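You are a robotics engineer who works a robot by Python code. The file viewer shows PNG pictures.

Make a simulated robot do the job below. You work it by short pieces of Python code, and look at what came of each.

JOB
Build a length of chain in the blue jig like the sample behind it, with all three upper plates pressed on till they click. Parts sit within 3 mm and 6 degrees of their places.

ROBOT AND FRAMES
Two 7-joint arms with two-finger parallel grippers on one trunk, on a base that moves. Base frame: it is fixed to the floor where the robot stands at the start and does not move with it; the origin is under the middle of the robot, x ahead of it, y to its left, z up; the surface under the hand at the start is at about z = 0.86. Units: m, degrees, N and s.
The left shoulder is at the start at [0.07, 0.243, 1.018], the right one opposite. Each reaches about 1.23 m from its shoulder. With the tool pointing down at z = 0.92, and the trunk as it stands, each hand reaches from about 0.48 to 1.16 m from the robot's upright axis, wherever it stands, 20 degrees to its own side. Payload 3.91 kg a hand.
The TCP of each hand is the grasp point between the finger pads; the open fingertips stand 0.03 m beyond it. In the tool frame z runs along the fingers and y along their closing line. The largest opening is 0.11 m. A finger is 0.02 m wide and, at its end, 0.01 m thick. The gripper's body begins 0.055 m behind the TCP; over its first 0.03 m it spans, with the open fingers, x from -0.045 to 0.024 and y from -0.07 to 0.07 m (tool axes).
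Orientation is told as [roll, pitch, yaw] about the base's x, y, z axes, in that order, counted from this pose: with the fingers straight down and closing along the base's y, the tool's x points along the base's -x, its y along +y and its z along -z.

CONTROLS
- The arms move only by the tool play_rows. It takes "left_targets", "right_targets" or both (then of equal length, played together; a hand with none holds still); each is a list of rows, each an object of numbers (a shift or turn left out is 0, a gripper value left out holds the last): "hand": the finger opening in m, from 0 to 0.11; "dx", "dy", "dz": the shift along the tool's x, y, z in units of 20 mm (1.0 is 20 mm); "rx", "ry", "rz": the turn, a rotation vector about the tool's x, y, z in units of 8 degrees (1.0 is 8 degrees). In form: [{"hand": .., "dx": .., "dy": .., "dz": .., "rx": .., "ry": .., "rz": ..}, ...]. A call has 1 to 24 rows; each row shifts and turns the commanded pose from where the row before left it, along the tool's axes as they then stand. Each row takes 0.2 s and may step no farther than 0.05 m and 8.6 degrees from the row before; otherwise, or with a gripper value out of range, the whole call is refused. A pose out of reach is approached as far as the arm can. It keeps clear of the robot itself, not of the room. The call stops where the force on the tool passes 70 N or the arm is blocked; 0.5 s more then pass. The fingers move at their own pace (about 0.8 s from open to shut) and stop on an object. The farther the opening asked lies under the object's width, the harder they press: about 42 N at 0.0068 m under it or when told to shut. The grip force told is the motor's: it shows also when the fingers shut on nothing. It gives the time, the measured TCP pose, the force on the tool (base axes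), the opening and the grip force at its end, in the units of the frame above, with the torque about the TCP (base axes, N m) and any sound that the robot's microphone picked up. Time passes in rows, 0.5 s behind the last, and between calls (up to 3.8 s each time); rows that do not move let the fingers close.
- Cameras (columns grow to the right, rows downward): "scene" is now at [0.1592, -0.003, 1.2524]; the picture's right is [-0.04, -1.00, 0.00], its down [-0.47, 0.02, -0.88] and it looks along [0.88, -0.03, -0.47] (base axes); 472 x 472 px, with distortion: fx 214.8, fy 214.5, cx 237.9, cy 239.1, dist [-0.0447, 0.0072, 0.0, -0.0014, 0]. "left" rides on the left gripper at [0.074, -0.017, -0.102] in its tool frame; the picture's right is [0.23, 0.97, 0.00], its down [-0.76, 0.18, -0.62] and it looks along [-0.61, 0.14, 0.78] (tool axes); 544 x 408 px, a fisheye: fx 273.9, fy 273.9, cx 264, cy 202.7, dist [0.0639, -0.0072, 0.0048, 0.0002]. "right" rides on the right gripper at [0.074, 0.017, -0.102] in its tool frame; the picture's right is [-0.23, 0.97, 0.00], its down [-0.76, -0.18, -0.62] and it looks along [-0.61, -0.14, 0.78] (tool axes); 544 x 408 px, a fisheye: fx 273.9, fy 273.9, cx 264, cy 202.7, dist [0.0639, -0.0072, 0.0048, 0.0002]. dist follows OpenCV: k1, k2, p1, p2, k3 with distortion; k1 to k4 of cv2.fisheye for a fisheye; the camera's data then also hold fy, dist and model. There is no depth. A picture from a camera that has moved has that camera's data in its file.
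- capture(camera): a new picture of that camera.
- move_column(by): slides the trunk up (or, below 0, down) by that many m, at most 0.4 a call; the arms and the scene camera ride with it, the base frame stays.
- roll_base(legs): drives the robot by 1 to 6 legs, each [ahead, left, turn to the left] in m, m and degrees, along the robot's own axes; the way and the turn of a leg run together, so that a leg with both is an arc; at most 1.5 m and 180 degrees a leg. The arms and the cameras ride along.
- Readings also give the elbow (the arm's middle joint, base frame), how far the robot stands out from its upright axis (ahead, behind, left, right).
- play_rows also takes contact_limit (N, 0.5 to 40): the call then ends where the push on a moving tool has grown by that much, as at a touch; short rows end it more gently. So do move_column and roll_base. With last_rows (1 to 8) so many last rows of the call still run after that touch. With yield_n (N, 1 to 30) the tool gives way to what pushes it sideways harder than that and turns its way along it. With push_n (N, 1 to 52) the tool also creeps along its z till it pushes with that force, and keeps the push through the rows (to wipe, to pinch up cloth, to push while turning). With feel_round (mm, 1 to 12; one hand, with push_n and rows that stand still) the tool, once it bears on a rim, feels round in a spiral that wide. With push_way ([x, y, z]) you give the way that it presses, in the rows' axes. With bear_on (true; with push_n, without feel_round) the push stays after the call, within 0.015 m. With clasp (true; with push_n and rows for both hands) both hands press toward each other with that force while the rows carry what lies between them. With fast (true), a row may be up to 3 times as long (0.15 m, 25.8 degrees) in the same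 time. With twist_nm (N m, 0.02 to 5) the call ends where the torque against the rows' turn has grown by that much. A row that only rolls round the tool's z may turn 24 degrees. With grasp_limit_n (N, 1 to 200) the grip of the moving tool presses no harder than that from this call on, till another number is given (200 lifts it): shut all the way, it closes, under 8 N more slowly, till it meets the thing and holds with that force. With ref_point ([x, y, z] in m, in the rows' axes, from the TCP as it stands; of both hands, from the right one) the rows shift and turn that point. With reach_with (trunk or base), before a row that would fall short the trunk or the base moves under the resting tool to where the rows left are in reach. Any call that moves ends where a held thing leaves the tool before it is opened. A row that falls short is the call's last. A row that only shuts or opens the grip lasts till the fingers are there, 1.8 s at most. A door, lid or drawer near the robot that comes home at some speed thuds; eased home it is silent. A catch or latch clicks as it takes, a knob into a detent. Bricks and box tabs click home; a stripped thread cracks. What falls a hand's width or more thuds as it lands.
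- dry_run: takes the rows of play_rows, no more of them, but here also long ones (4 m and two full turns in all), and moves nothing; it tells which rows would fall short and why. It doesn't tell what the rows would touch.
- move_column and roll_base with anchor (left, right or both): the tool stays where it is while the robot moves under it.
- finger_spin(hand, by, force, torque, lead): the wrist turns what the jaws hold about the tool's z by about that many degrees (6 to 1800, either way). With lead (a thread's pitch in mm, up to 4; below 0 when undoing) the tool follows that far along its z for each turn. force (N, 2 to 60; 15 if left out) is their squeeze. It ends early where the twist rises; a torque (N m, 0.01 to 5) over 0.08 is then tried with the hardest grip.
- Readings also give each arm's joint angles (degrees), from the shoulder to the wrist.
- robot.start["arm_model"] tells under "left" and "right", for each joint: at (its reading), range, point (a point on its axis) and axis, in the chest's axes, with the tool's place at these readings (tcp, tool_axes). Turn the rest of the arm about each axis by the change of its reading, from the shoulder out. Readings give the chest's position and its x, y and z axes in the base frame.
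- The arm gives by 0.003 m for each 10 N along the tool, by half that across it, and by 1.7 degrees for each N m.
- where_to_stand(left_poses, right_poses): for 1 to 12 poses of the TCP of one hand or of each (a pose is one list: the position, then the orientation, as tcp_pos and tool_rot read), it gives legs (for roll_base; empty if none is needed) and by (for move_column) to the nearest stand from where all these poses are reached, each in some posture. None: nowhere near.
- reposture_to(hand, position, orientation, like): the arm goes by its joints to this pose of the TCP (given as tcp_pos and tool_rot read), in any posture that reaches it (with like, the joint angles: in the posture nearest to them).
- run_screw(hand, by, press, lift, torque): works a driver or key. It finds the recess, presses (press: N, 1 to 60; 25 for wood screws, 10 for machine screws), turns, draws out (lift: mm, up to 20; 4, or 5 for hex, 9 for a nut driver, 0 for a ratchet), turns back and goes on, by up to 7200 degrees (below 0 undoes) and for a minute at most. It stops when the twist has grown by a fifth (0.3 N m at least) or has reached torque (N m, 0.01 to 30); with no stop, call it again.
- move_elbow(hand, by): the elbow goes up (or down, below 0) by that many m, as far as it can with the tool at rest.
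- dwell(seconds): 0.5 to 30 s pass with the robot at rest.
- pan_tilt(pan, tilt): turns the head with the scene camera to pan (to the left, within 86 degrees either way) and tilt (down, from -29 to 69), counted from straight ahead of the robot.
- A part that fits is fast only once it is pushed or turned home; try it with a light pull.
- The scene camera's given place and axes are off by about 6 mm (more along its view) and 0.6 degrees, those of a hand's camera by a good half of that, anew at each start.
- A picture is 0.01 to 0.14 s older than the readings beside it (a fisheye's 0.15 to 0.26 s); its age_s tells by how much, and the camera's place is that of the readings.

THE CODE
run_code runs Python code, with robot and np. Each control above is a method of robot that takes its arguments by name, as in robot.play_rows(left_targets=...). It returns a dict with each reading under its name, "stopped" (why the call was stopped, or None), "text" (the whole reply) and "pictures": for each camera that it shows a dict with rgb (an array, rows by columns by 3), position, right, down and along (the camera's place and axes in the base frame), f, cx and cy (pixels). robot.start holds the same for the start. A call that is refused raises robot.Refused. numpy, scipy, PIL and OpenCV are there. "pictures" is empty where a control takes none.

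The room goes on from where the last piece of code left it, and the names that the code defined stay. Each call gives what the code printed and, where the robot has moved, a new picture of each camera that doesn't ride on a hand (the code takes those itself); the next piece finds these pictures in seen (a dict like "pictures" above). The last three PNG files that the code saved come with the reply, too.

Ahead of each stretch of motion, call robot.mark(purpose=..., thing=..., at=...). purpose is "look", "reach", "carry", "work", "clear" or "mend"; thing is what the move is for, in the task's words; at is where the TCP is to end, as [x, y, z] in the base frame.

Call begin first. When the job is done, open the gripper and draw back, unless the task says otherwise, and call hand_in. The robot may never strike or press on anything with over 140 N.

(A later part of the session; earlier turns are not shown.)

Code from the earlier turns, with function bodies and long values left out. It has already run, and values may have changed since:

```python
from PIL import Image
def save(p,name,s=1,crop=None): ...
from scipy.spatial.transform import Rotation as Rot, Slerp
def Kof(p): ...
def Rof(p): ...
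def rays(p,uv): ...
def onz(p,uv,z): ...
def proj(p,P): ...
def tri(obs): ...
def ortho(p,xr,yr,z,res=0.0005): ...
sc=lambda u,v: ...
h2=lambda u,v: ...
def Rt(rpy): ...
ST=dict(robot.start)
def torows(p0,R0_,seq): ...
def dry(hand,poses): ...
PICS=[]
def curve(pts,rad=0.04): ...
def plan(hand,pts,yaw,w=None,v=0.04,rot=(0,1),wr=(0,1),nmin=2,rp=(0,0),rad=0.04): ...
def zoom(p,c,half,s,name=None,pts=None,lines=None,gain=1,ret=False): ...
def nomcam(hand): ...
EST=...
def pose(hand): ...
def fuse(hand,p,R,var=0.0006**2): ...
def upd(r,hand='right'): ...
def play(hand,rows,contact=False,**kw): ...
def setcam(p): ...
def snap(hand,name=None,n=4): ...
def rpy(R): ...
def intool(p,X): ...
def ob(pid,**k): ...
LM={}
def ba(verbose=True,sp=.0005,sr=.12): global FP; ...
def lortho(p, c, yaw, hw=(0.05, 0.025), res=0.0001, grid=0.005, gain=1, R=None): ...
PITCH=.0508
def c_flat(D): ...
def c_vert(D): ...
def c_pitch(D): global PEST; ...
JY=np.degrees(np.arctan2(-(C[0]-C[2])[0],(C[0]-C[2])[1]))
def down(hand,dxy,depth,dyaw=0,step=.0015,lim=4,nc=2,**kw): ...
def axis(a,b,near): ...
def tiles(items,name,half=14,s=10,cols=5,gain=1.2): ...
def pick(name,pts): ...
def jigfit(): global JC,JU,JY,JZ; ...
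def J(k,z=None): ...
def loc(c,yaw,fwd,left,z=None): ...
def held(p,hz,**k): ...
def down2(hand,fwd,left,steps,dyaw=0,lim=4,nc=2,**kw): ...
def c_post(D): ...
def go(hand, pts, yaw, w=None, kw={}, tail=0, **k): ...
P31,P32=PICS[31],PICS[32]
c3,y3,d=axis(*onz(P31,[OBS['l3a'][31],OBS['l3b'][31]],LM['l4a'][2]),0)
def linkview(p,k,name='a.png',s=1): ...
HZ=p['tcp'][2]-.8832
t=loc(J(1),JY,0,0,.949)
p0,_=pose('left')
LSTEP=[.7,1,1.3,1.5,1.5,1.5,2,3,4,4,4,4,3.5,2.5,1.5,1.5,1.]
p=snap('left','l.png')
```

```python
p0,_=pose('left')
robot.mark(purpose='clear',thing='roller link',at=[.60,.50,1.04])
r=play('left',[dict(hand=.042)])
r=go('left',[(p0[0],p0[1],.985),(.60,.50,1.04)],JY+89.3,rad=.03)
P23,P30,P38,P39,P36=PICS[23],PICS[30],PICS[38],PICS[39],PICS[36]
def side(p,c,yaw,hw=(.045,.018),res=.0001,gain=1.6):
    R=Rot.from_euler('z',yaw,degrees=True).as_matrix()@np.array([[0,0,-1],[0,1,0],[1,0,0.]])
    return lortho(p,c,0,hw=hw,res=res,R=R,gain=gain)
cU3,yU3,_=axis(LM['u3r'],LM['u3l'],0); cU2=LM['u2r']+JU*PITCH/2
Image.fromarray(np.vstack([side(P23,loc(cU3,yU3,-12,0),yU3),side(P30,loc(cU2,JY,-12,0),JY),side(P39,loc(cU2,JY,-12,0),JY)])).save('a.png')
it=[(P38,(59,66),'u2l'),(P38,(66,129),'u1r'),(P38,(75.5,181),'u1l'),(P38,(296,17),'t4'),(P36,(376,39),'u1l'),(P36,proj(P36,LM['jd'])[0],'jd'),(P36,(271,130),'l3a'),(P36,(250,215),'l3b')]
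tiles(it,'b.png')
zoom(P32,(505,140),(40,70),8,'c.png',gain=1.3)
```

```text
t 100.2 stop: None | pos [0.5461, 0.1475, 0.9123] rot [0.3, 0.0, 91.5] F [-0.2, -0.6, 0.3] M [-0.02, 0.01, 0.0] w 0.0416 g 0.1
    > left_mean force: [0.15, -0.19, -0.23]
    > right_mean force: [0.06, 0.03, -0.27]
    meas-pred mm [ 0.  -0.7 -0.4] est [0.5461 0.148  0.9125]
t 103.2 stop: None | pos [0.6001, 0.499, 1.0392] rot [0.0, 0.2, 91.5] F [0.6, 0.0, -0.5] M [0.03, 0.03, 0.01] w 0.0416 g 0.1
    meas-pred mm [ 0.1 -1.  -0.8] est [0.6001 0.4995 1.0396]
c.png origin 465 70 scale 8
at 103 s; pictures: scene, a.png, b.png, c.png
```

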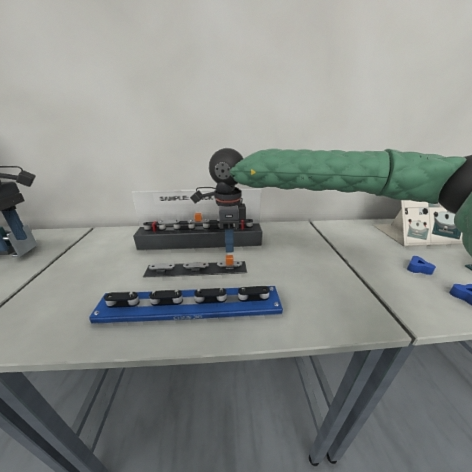

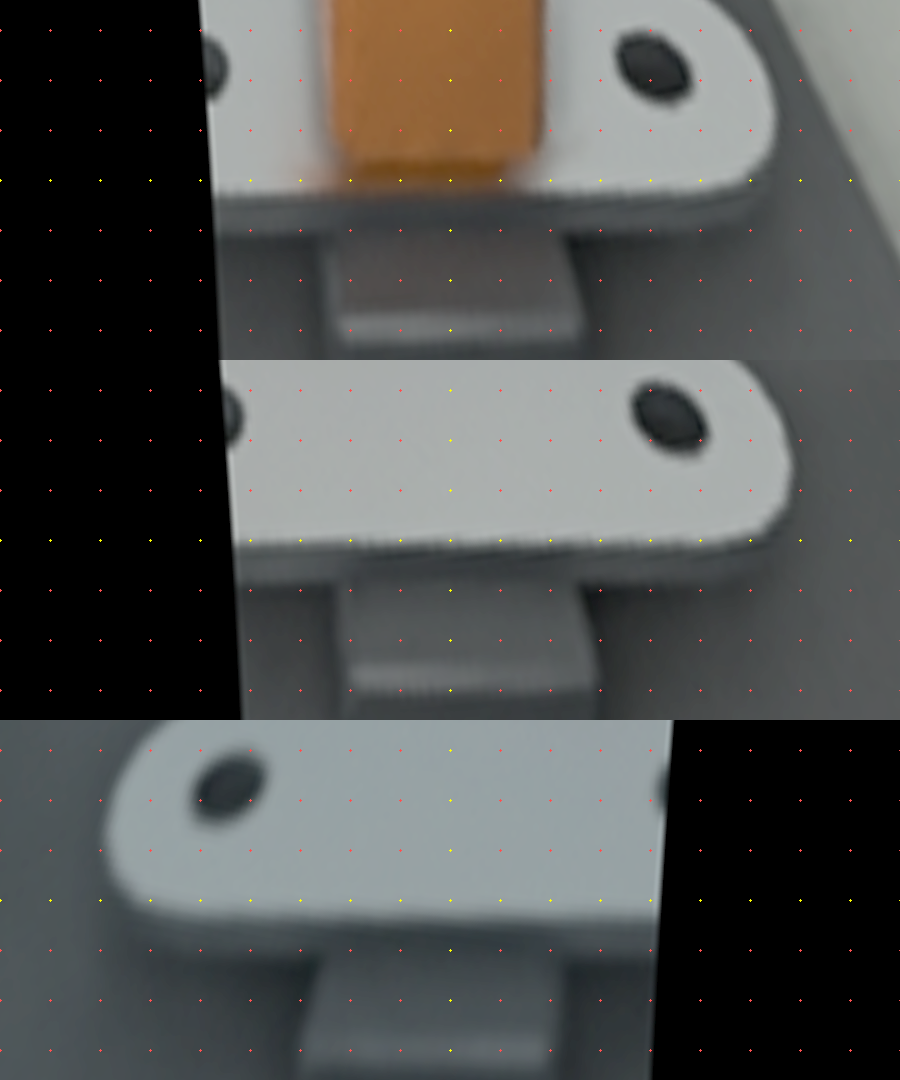

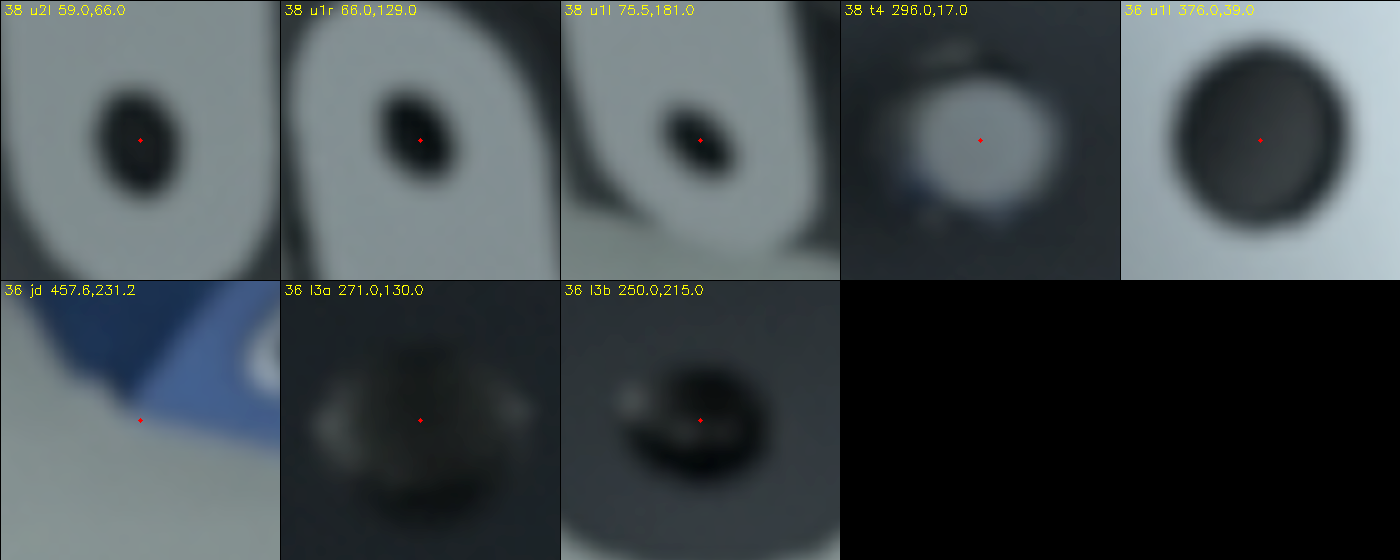

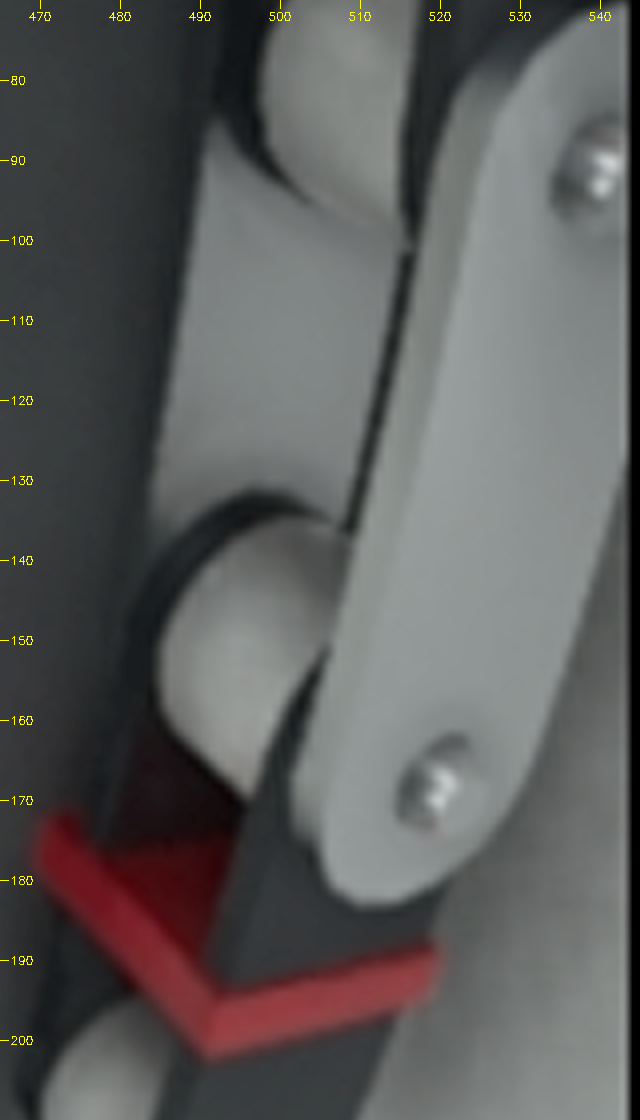

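```python
pick('b.png',[(138,145),(417,136),(699,143),(983,141),(1261,136),(130,411),(423,432),(691,422)])
ba(False); jigfit()
for n in LM:
    if n[0] in 'ut': print(n,LM[n])
cU3,yU3,_=axis(LM['u3r'],LM['u3l'],0)
EST['right'][0]=P32['tcp'].copy(); EST['right'][1]=P32['R'].copy()
robot.mark(purpose='reach',thing='upper plate with orange block',at=[cU3[0],cU3[1],.909])
r=go('right',[(cU3[0],cU3[1],.9088)],yU3-90,v=.02,tail=3)
r=play('right',[dict(hand=0.)],grasp_limit_n=200)
p=snap('right','r.png'); HZ=p['tcp'][2]-cU3[2]
Image.fromarray(held(p,HZ,gain=1.2)).save('b.png')
```

```text
cost 55.87501003854178 n 238
camR [ 0.9578  0.2876 -0.7195 -0.1307 -0.0967 -0.0923] [0.3216 0.222  0.5272 0.0638 0.103  0.0577]
camL [-1.1576  1.8013 -1.8663 -0.1018  0.0032  0.147 ] [0.4695 0.4225 0.6209 0.1432 0.1737 0.098 ]
fing [ 9.7314  1.0532 30.0845]
[0.5484 0.0968 0.8795] 2.188793780510424 [0.0124 0.0378] 0.19567430585126777
u3r [ 0.7032 -0.0227  0.8775]
t2 [0.5451 0.173  0.9118]
t1 [0.5428 0.2237 0.9118]
t3 [0.5473 0.1219 0.9116]
t4 [0.5494 0.0711 0.9118]
t5 [0.5509 0.021  0.9118]
t6 [ 0.5528 -0.0298  0.9119]
u3l [0.7016 0.0281 0.8775]
u2r [0.6997 0.0773 0.8777]
u1l [0.6936 0.2279 0.8778]
u2l [0.6975 0.1281 0.8777]
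u1r [0.6957 0.1772 0.8778]
t 104.9 stop: None | pos [0.7023, 0.003, 0.9102] rot [0.0, -0.4, -88.0] F [-0.3, -0.7, 0.2] M [0.01, 0.0, -0.03] w 0.0417 g 0.0
    meas-pred mm [-0.1  0.3  1.4] est [0.7024 0.0028 0.9093]
t 105.9 stop: None | pos [0.7023, 0.0026, 0.9099] rot [-0.1, 0.2, -88.0] F [-0.3, 1.2, 0.1] M [0.01, 0.02, 0.01] w 0.0209 g 41.7
    > left_mean force: [-0.13, 0.02, -0.07]
    > right_mean force: [-0.27, -0.38, -0.02]
    meas-pred mm [-0.1 -0.2  0.6] est [0.7023 0.0027 0.9095]
pic 40 tcp [0.7026 0.0026 0.9095] rpy [ -0.04  -0.01 -88.03] camtcp [0.7035 0.0021 0.9096]
at 106 s; pictures: scene, r.png, b.png
```

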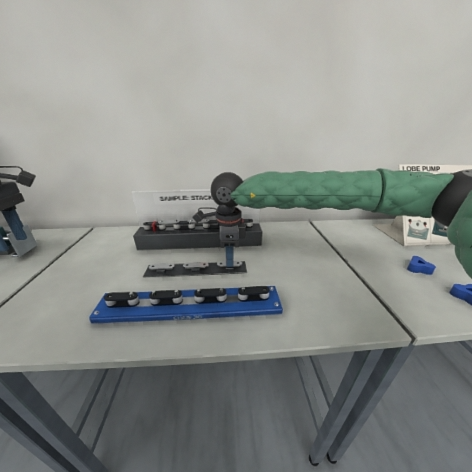

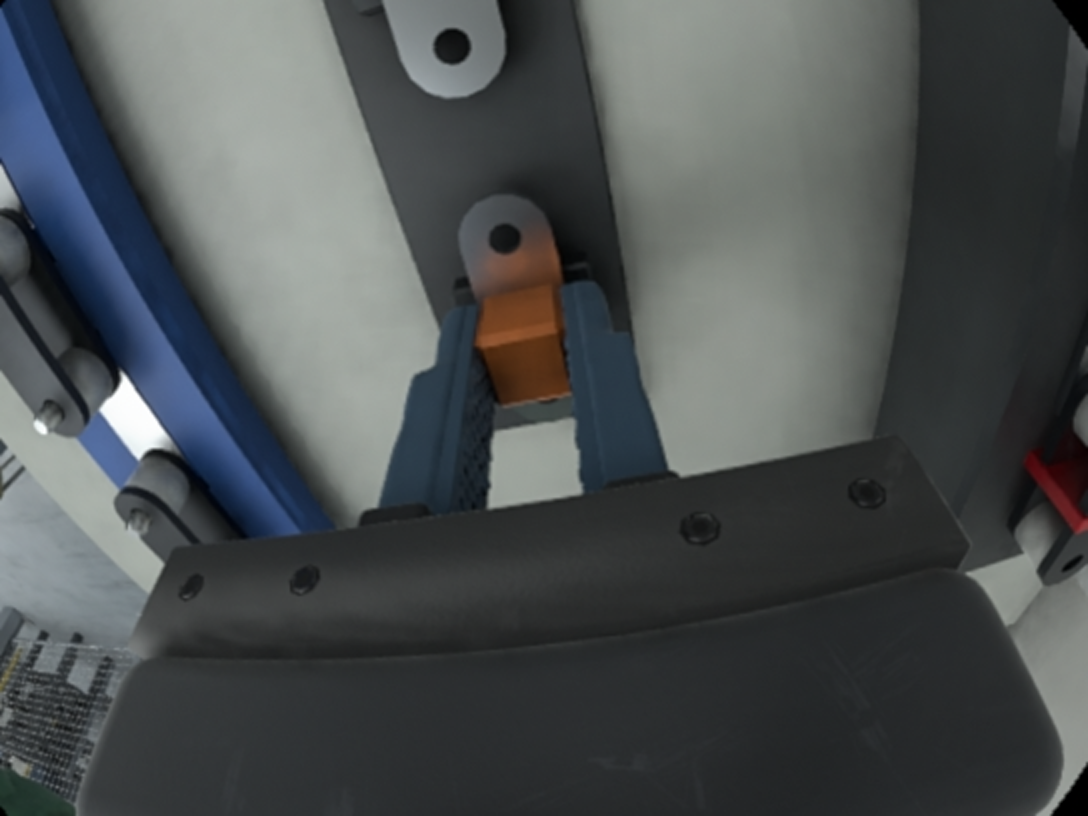

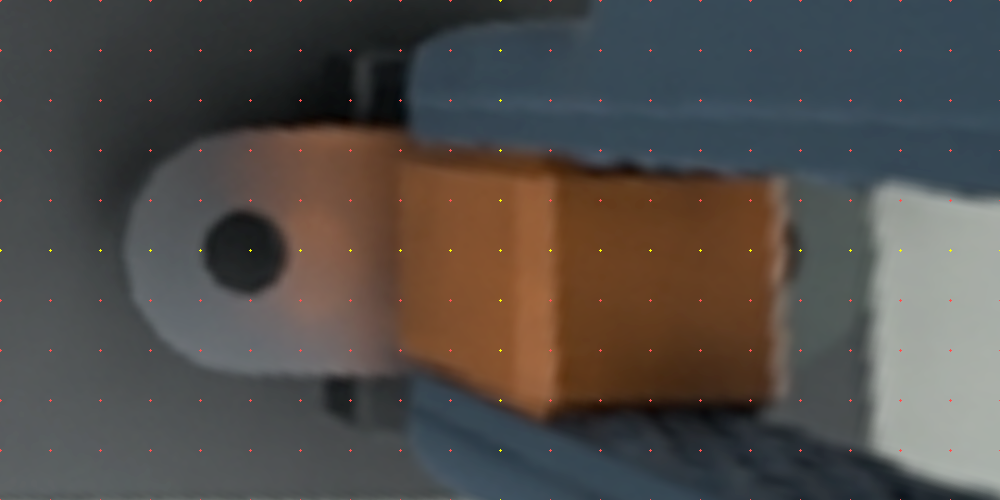

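```python
t,ty,_=axis(LM['t4'],LM['t3'],0); t[2]=.952; print(t,ty)
robot.mark(purpose='carry',thing='upper plate with orange block',at=[t[0],t[1],.945])
p0,_=pose('right')
r=go('right',[(p0[0],p0[1],.975),(t[0],t[1],.978),t],JY-90+.2,rad=.025,tail=5)
p=snap('right','r.png'); linkview(p,0)
```

```text
[0.5483 0.0965 0.952 ] 2.3946551340216757
t 109.0 stop: None | pos [0.5473, 0.0963, 0.9512] rot [0.1, 0.0, -87.5] F [-0.5, 0.1, -0.4] M [0.03, 0.04, -0.02] w 0.0209 g 41.8
    meas-pred mm [-1.  -0.2 -0.8] est [0.5478 0.0964 0.9516]
pic 41 tcp [0.5475 0.0967 0.9517] rpy [  0.09  -0.04 -87.56] camtcp [0.5469 0.0974 0.952 ]
at 109 s; pictures: scene, r.png, a.png
```

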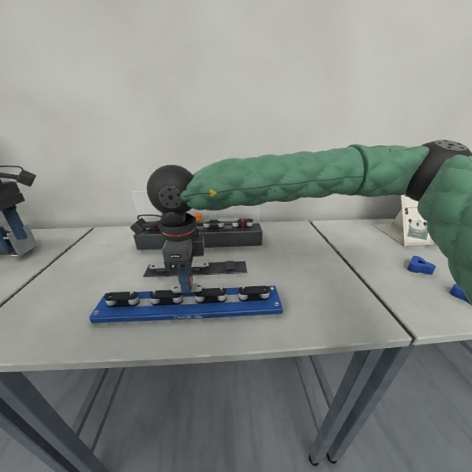

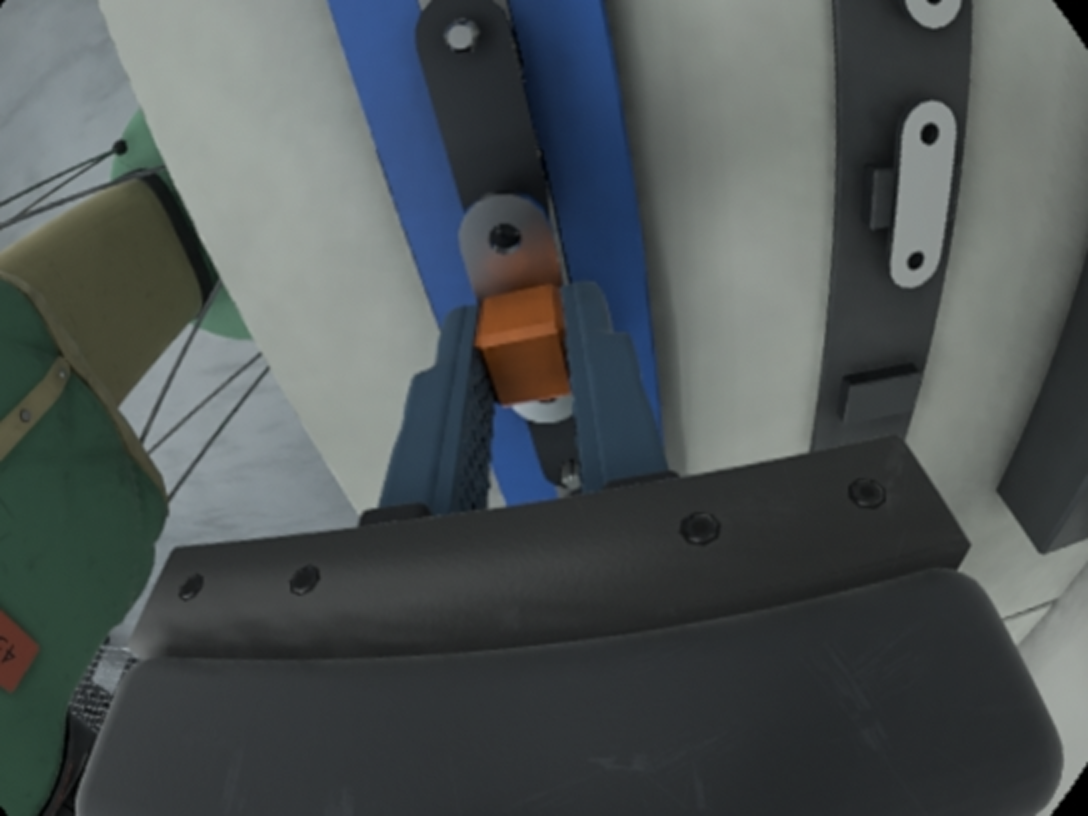

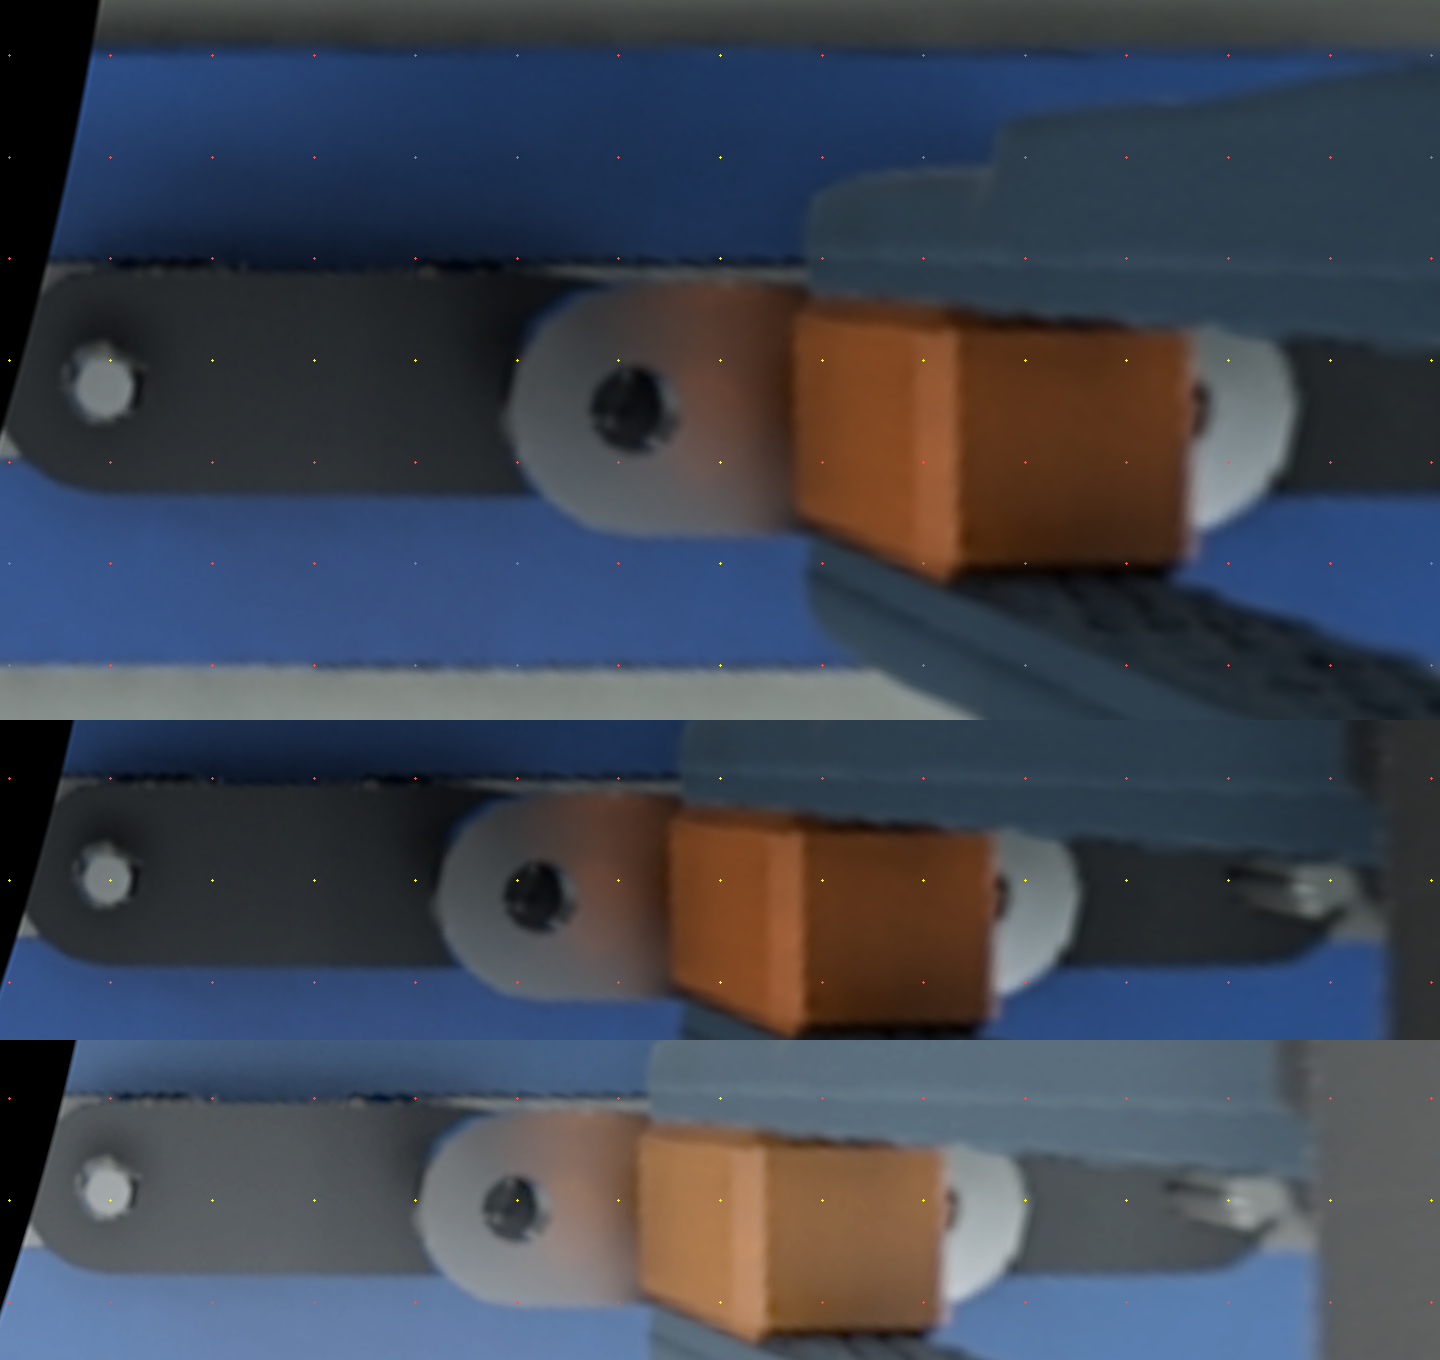

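```python
r=down2('right',.8,.3,[.5,.8,1,1,1,1,1,1,1,1,1,1,1,1],dyaw=-.2,lim=4)
p=snap('right','r.png'); linkview(p,0)
```

```text
t 112.6 stop: stopped in row 14 (right hand): the force on the tool changed by as much as was asked; the commanded pose now lies on the row's line, as far along as the tool got | pos [0.5487, 0.0977, 0.9396] rot [0.0, -0.1, -88.2] F [-1.4, 0.6, 2.2] M [0.02, -0.05, -0.03] w 0.0209 g 42.5
    > stopped in row 14 (right hand): the force on the tool changed by as much as was asked; the commanded pose now lies on the row's line, as far along as the tool got
    meas-pred mm [0.4 0.6 1.2] est [0.5487 0.0977 0.9396]
pic 42 tcp [0.5486 0.0976 0.9397] rpy [ -0.    -0.12 -88.11] camtcp [0.5485 0.0976 0.9398]
at 113 s; pictures: scene, r.png, a.png
```

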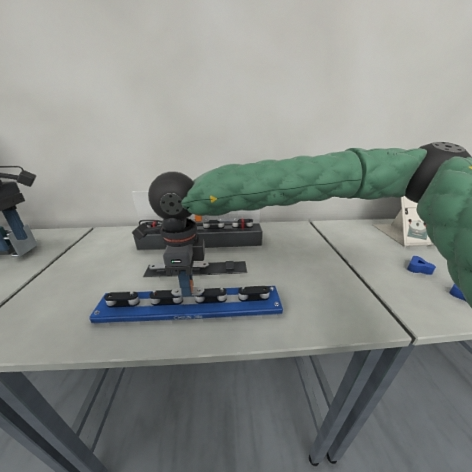

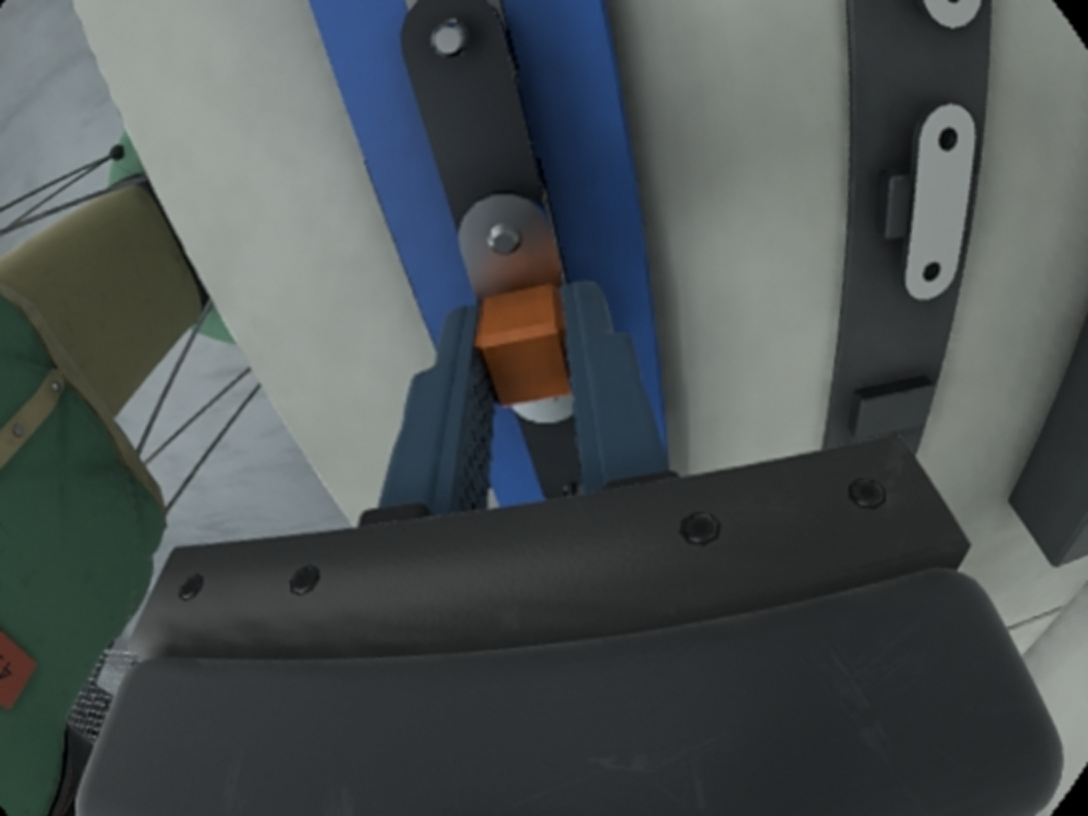

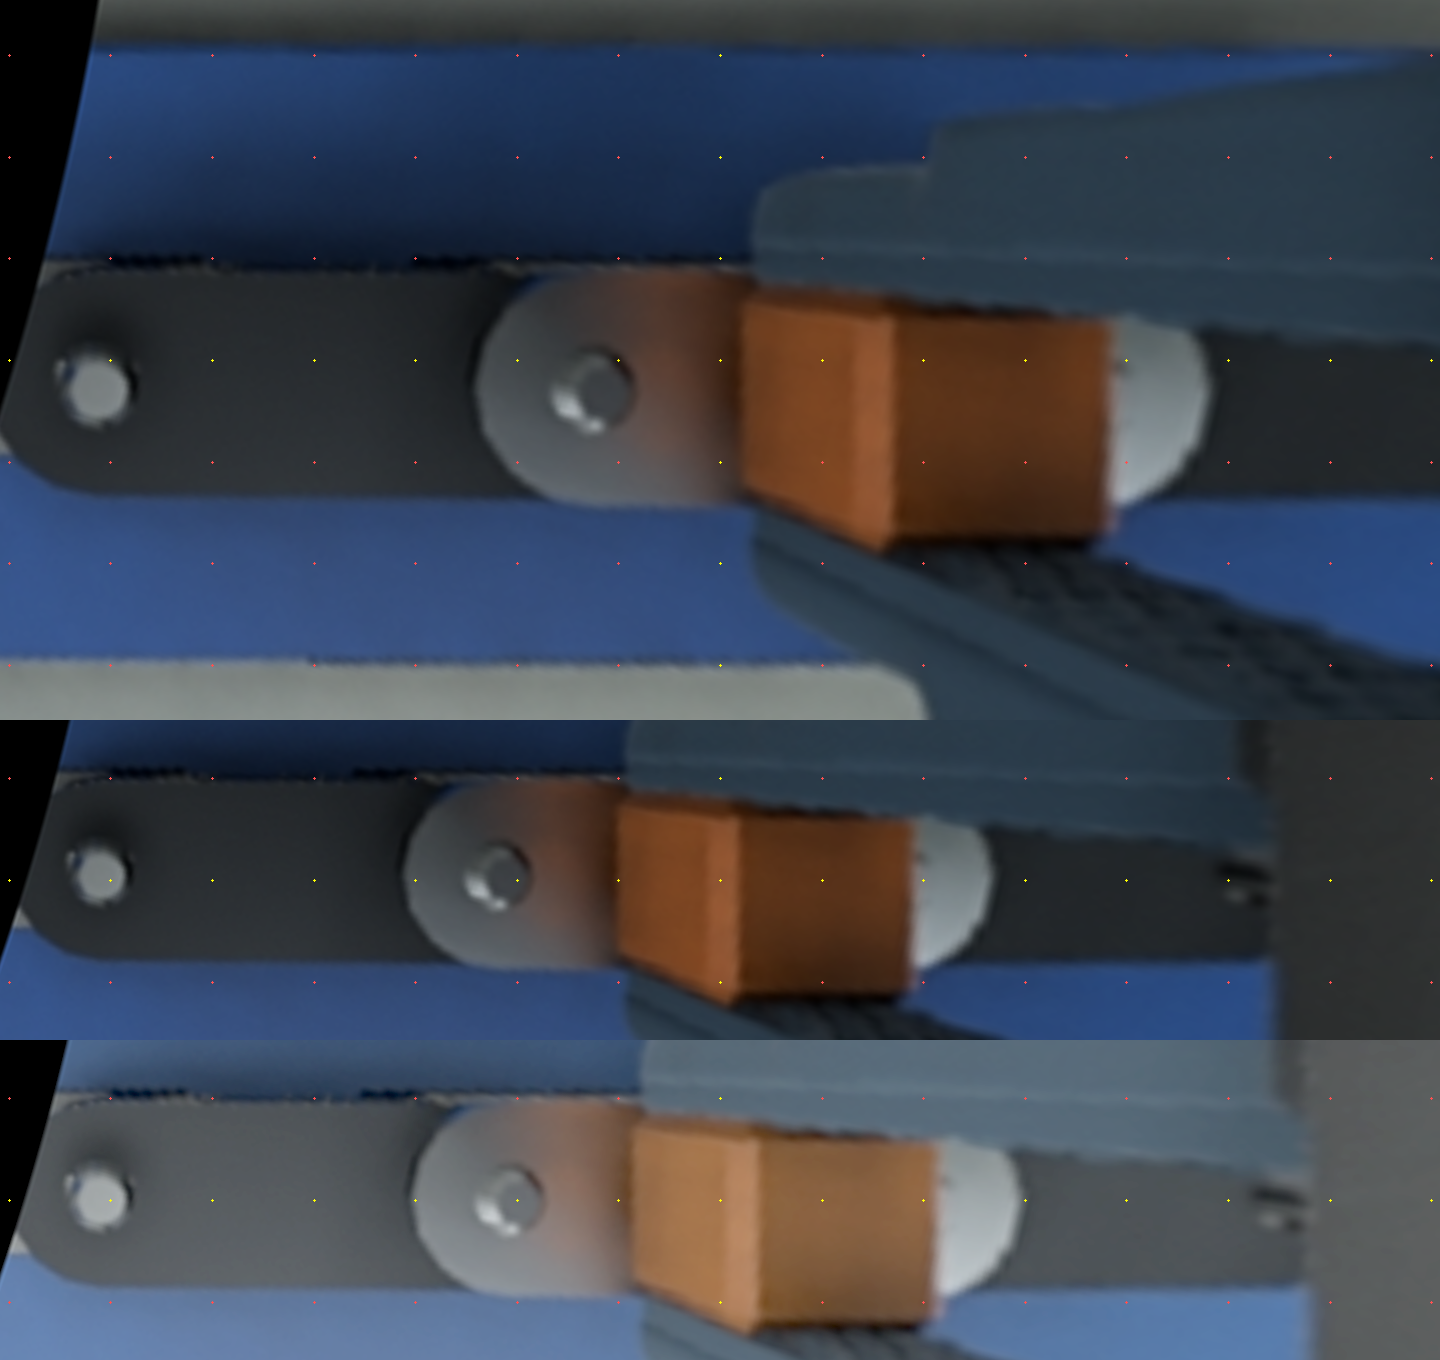

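```python
p0,_=pose('right')
robot.mark(purpose='work',thing='upper plate with orange block',at=[p0[0],p0[1],.938])
r=play('right',[{} for i in range(8)],push_n=35)
print(r['text'])
p=snap('right','r.png'); linkview(p,0)
```

```text
t 114.3 stop: None | pos [0.5482, 0.0972, 0.9389] rot [0.0, 0.1, -88.1] F [-3.6, -2.9, 34.1] M [0.04, 0.2, 0.0] w 0.0209 g 42.0
    > left_mean force: [-0.14, 0.03, 0.16]
    > right_mean force: [-2.89, -2.12, 27.69]
    > heard: snap
    meas-pred mm [-0.4 -0.4 -0.8] est [0.5482 0.0972 0.9389]
clock: 114.3
left_tcp_pos: [0.5997, 0.4986, 1.0392]
left_tool_rot: [0.0, 0.1, 91.5]
left_wrist_force: [0.3, 0.7, -0.4]
left_mean force: [-0.14, 0.03, 0.16]
left_moment: [-0.03, 0.0, 0.0]
left_grip_width: 0.0416
left_grip_force: 0.1
left_joint angles: [114.3, 78.6, -92.2, 115.5, 103.7, -107.1, 130.4]
left_elbow: [0.2017, 0.7673, 1.0778]
right_tcp_pos: [0.5482, 0.0972, 0.9389]
right_tool_rot: [0.0, 0.1, -88.1]
right_wrist_force: [-3.6, -2.9, 34.1]
right_mean force: [-2.89, -2.12, 27.69]
right_moment: [0.04, 0.2, 0.0]
right_grip_width: 0.0209
right_grip_force: 42.0
right_joint angles: [106.7, 21.4, -93.2, 119.3, -75.3, 84.8, 4.9]
right_elbow: [0.568, -0.405, 1.1674]
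right joints allow a turn about the tool's z of: [220.0, -180.0]
trunk travel left (down, up): [-0.465, 0.475]
robot x, y, heading: [0.0002, 0.0011, 0.1]
stands out: [0.663, 0.27, 0.852, 0.473]
chest position: [0.0063, 0.0037, 1.0185]
chest axes: [[1.0, 0.0, -0.0055], [0.0, 1.0, -0.0031], [0.0055, 0.0031, 1.0]]
head pan, tilt: [-2.2, 27.7]
heard: snap
pic 43 tcp [0.5487 0.0975 0.9394] rpy [ -0.02   0.05 -88.06] camtcp [0.5493 0.0977 0.9399]
at 114 s; pictures: scene, r.png, a.png
```

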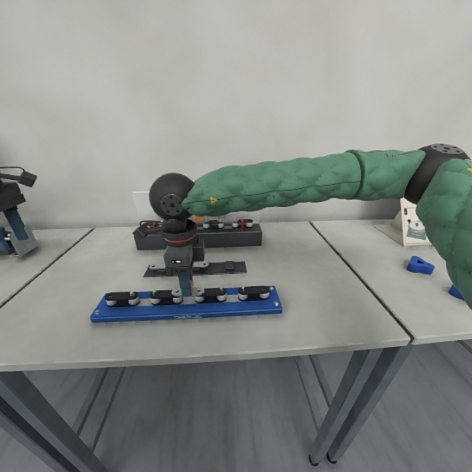

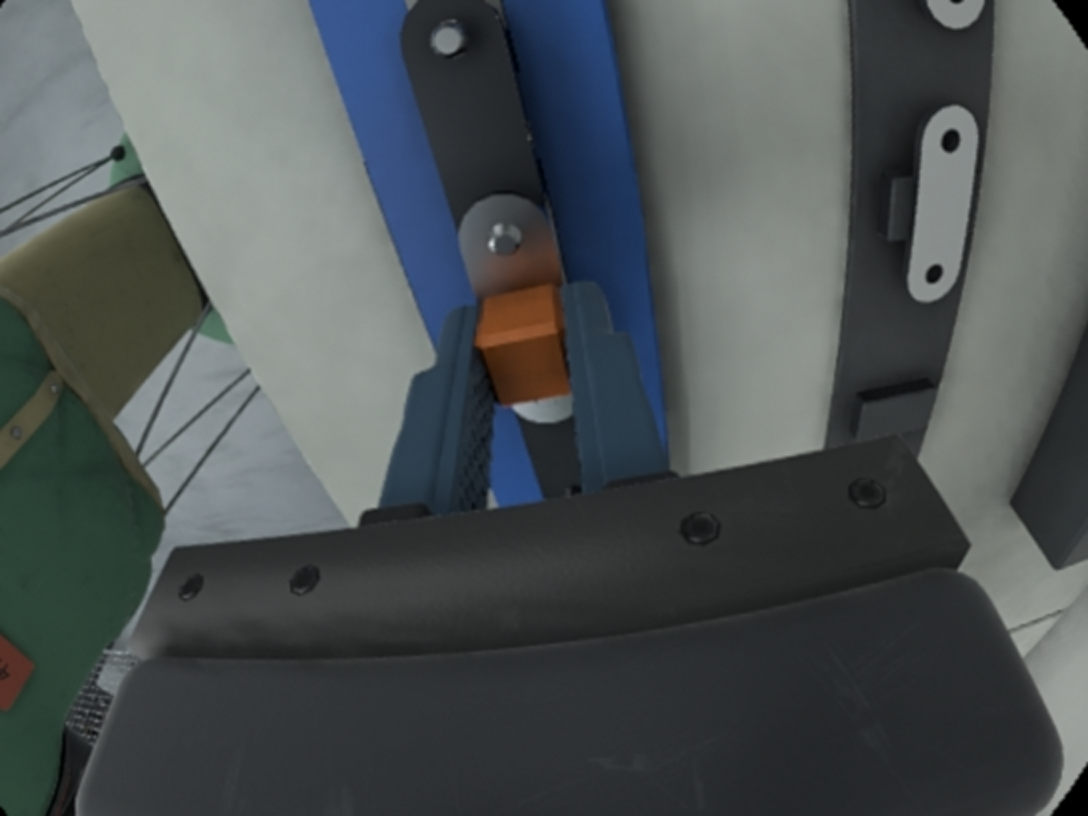

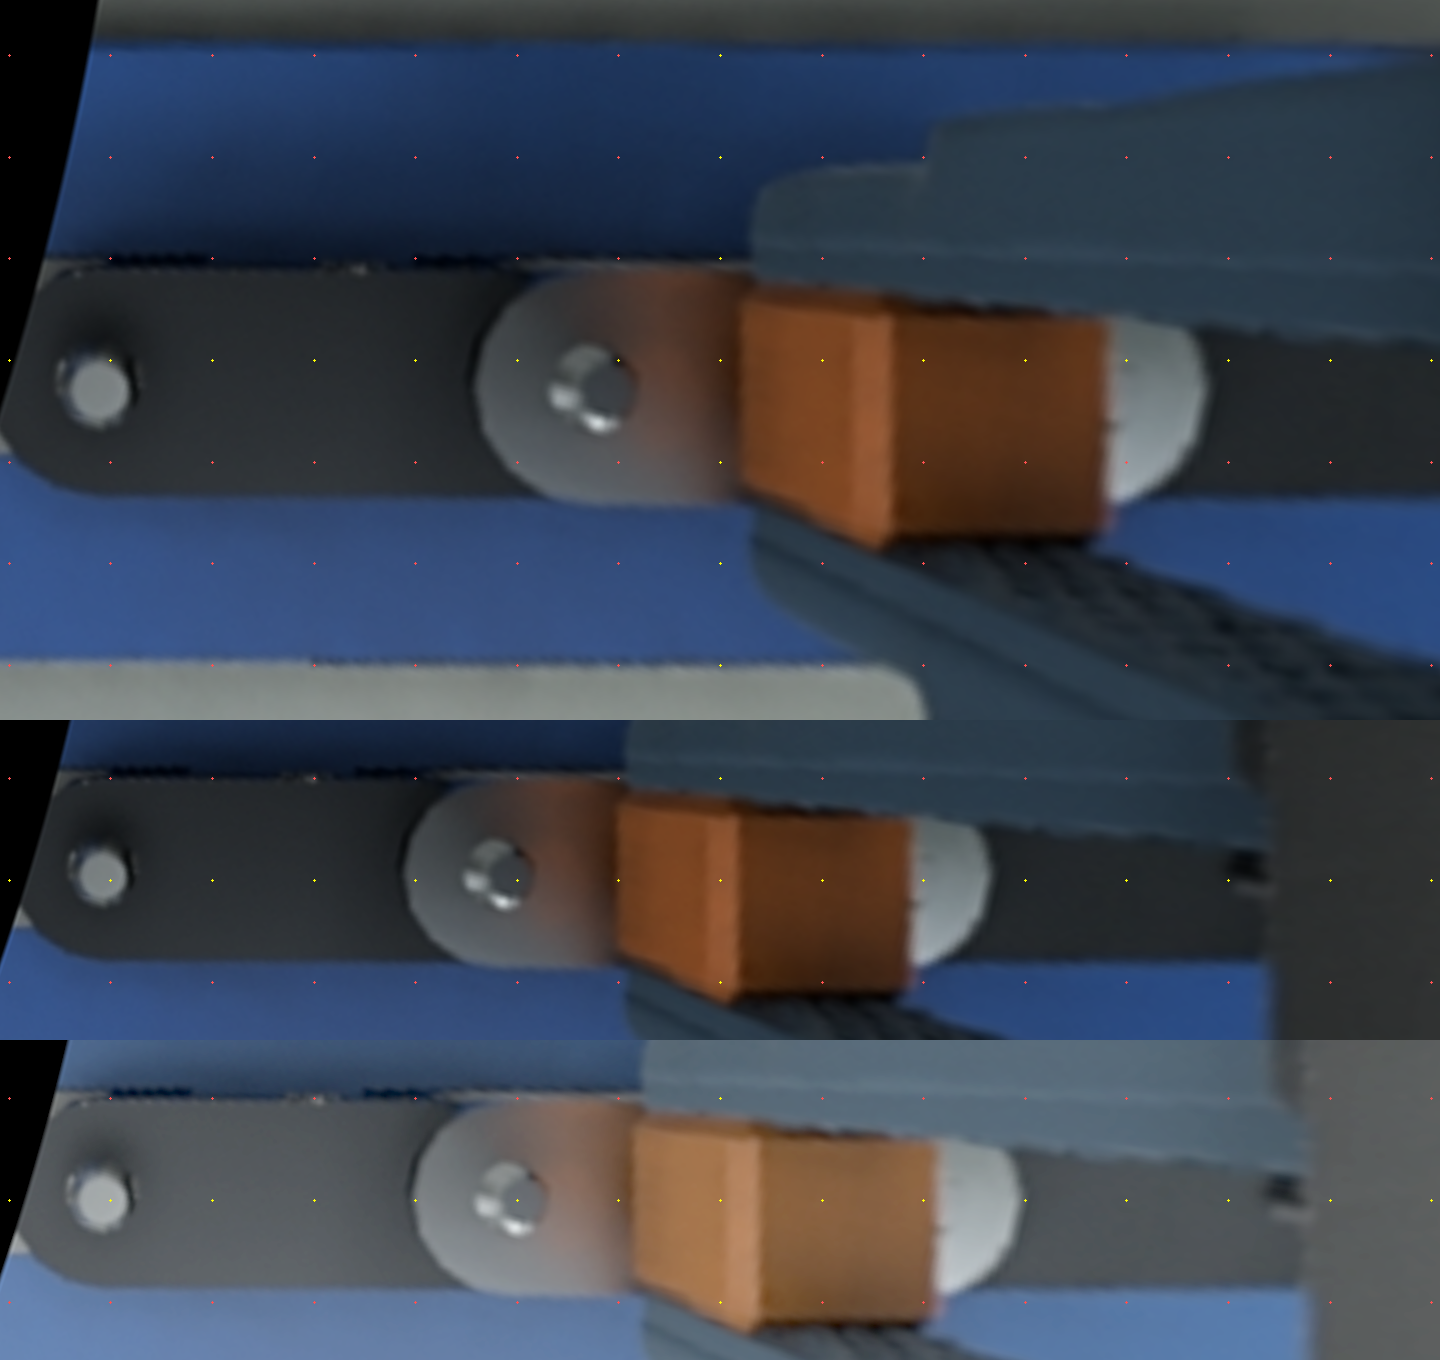

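```python
P43=PICS[43]
r=play('right',[dict(dz=-1/20),dict(dz=-1/20),{},{},{}],contact=True,contact_limit=6)
p=snap('right')
Image.fromarray(np.hstack([zoom(q,(248,85),(35,85),6,ret=True,gain=1.3) for q in(PICS[42],P43,p)])).save('a.png')
```

```text
t 115.2 stop: stopped in row 2 (right hand): the force on the tool changed by as much as was asked; the commanded pose now lies on the row's line, as far along as the tool got | pos [0.5493, 0.0979, 0.9394] rot [-0.1, 0.1, -88.1] F [0.2, 0.4, -1.4] M [0.07, -0.07, -0.01] w 0.0209 g 42.0
    > stopped in row 2 (right hand): the force on the tool changed by as much as was asked; the commanded pose now lies on the row's line, as far along as the tool got
    meas-pred mm [ 0.5  0.4 -2. ] est [0.5493 0.0979 0.9394]
pic 44 tcp [0.5496 0.0976 0.9395] rpy [ -0.16   0.06 -88.02] camtcp [0.5499 0.0973 0.9395]
at 115 s; pictures: scene, a.png
```

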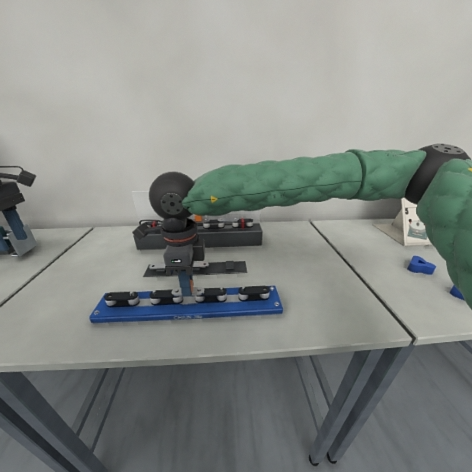

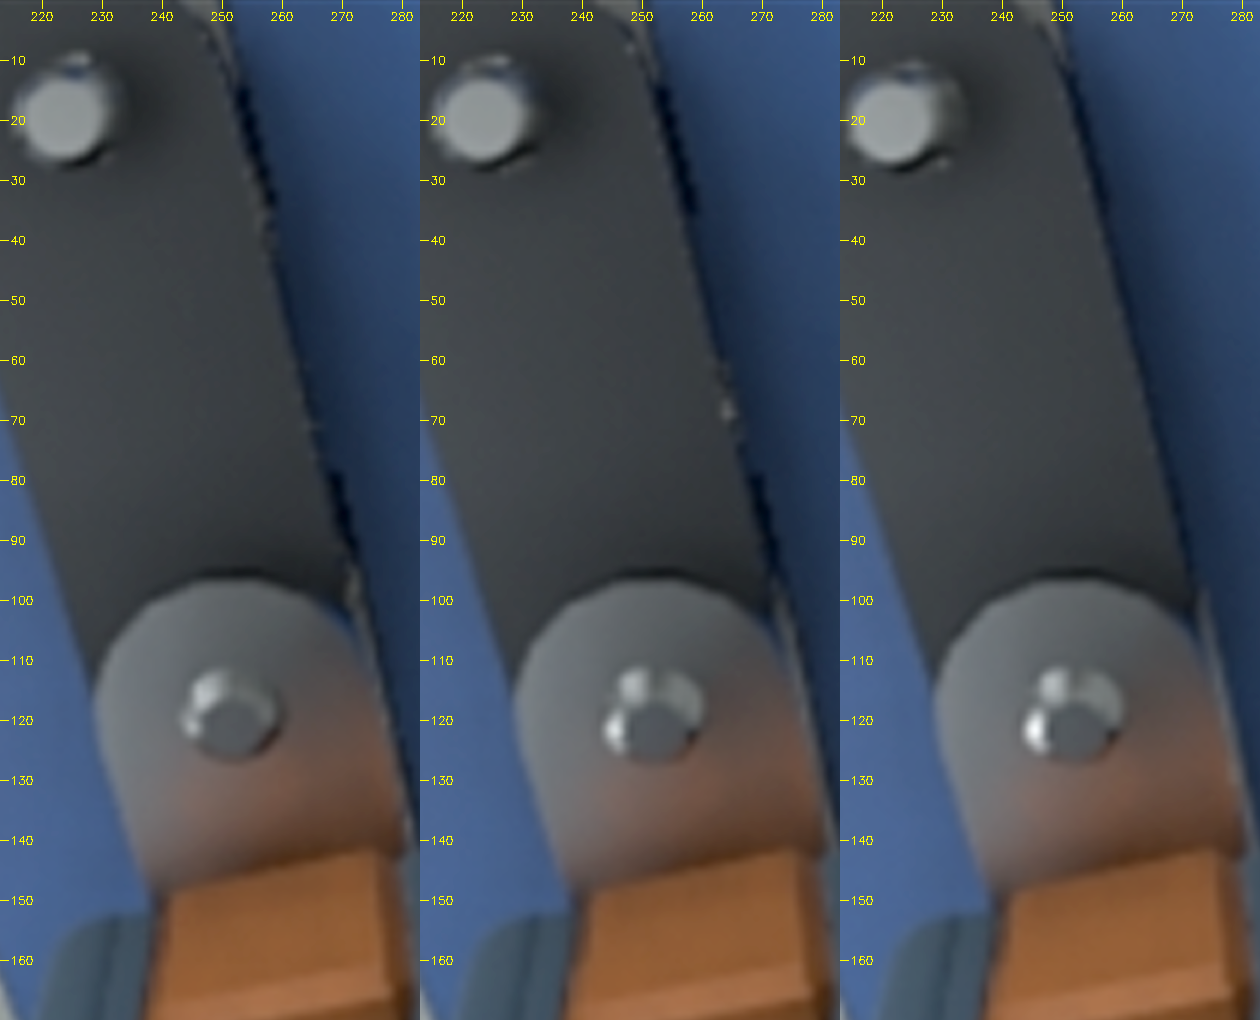

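```python
r=play('right',[dict(dz=-.9/20),dict(dz=-.9/20),{},{},{}],contact=True,contact_limit=7)
p=snap('right')
Image.fromarray(np.hstack([zoom(q,(248,85),(35,85),6,ret=True,gain=1.3) for q in(P43,PICS[44],p)])).save('a.png')
Image.fromarray(np.hstack([zoom(q,(470,100),(35,65),6,ret=True,gain=1.3) for q in(P43,PICS[44],p)])).save('b.png')
```

```text
t 116.5 stop: None | pos [0.5495, 0.0962, 0.9402] rot [0.0, 0.0, -88.1] F [0.0, -0.1, -3.6] M [-0.01, 0.01, -0.04] w 0.0209 g 42.2
    > left_mean force: [-0.23, -0.22, -0.08]
    > right_mean force: [0.03, -0.14, -3.59]
    meas-pred mm [-0.1 -1.4 -1.1] est [0.5495 0.0962 0.9402]
pic 45 tcp [0.5493 0.0967 0.9404] rpy [ -0.08  -0.02 -88.02] camtcp [0.5491 0.0972 0.9406]
at 116 s; pictures: scene, a.png, b.png
```

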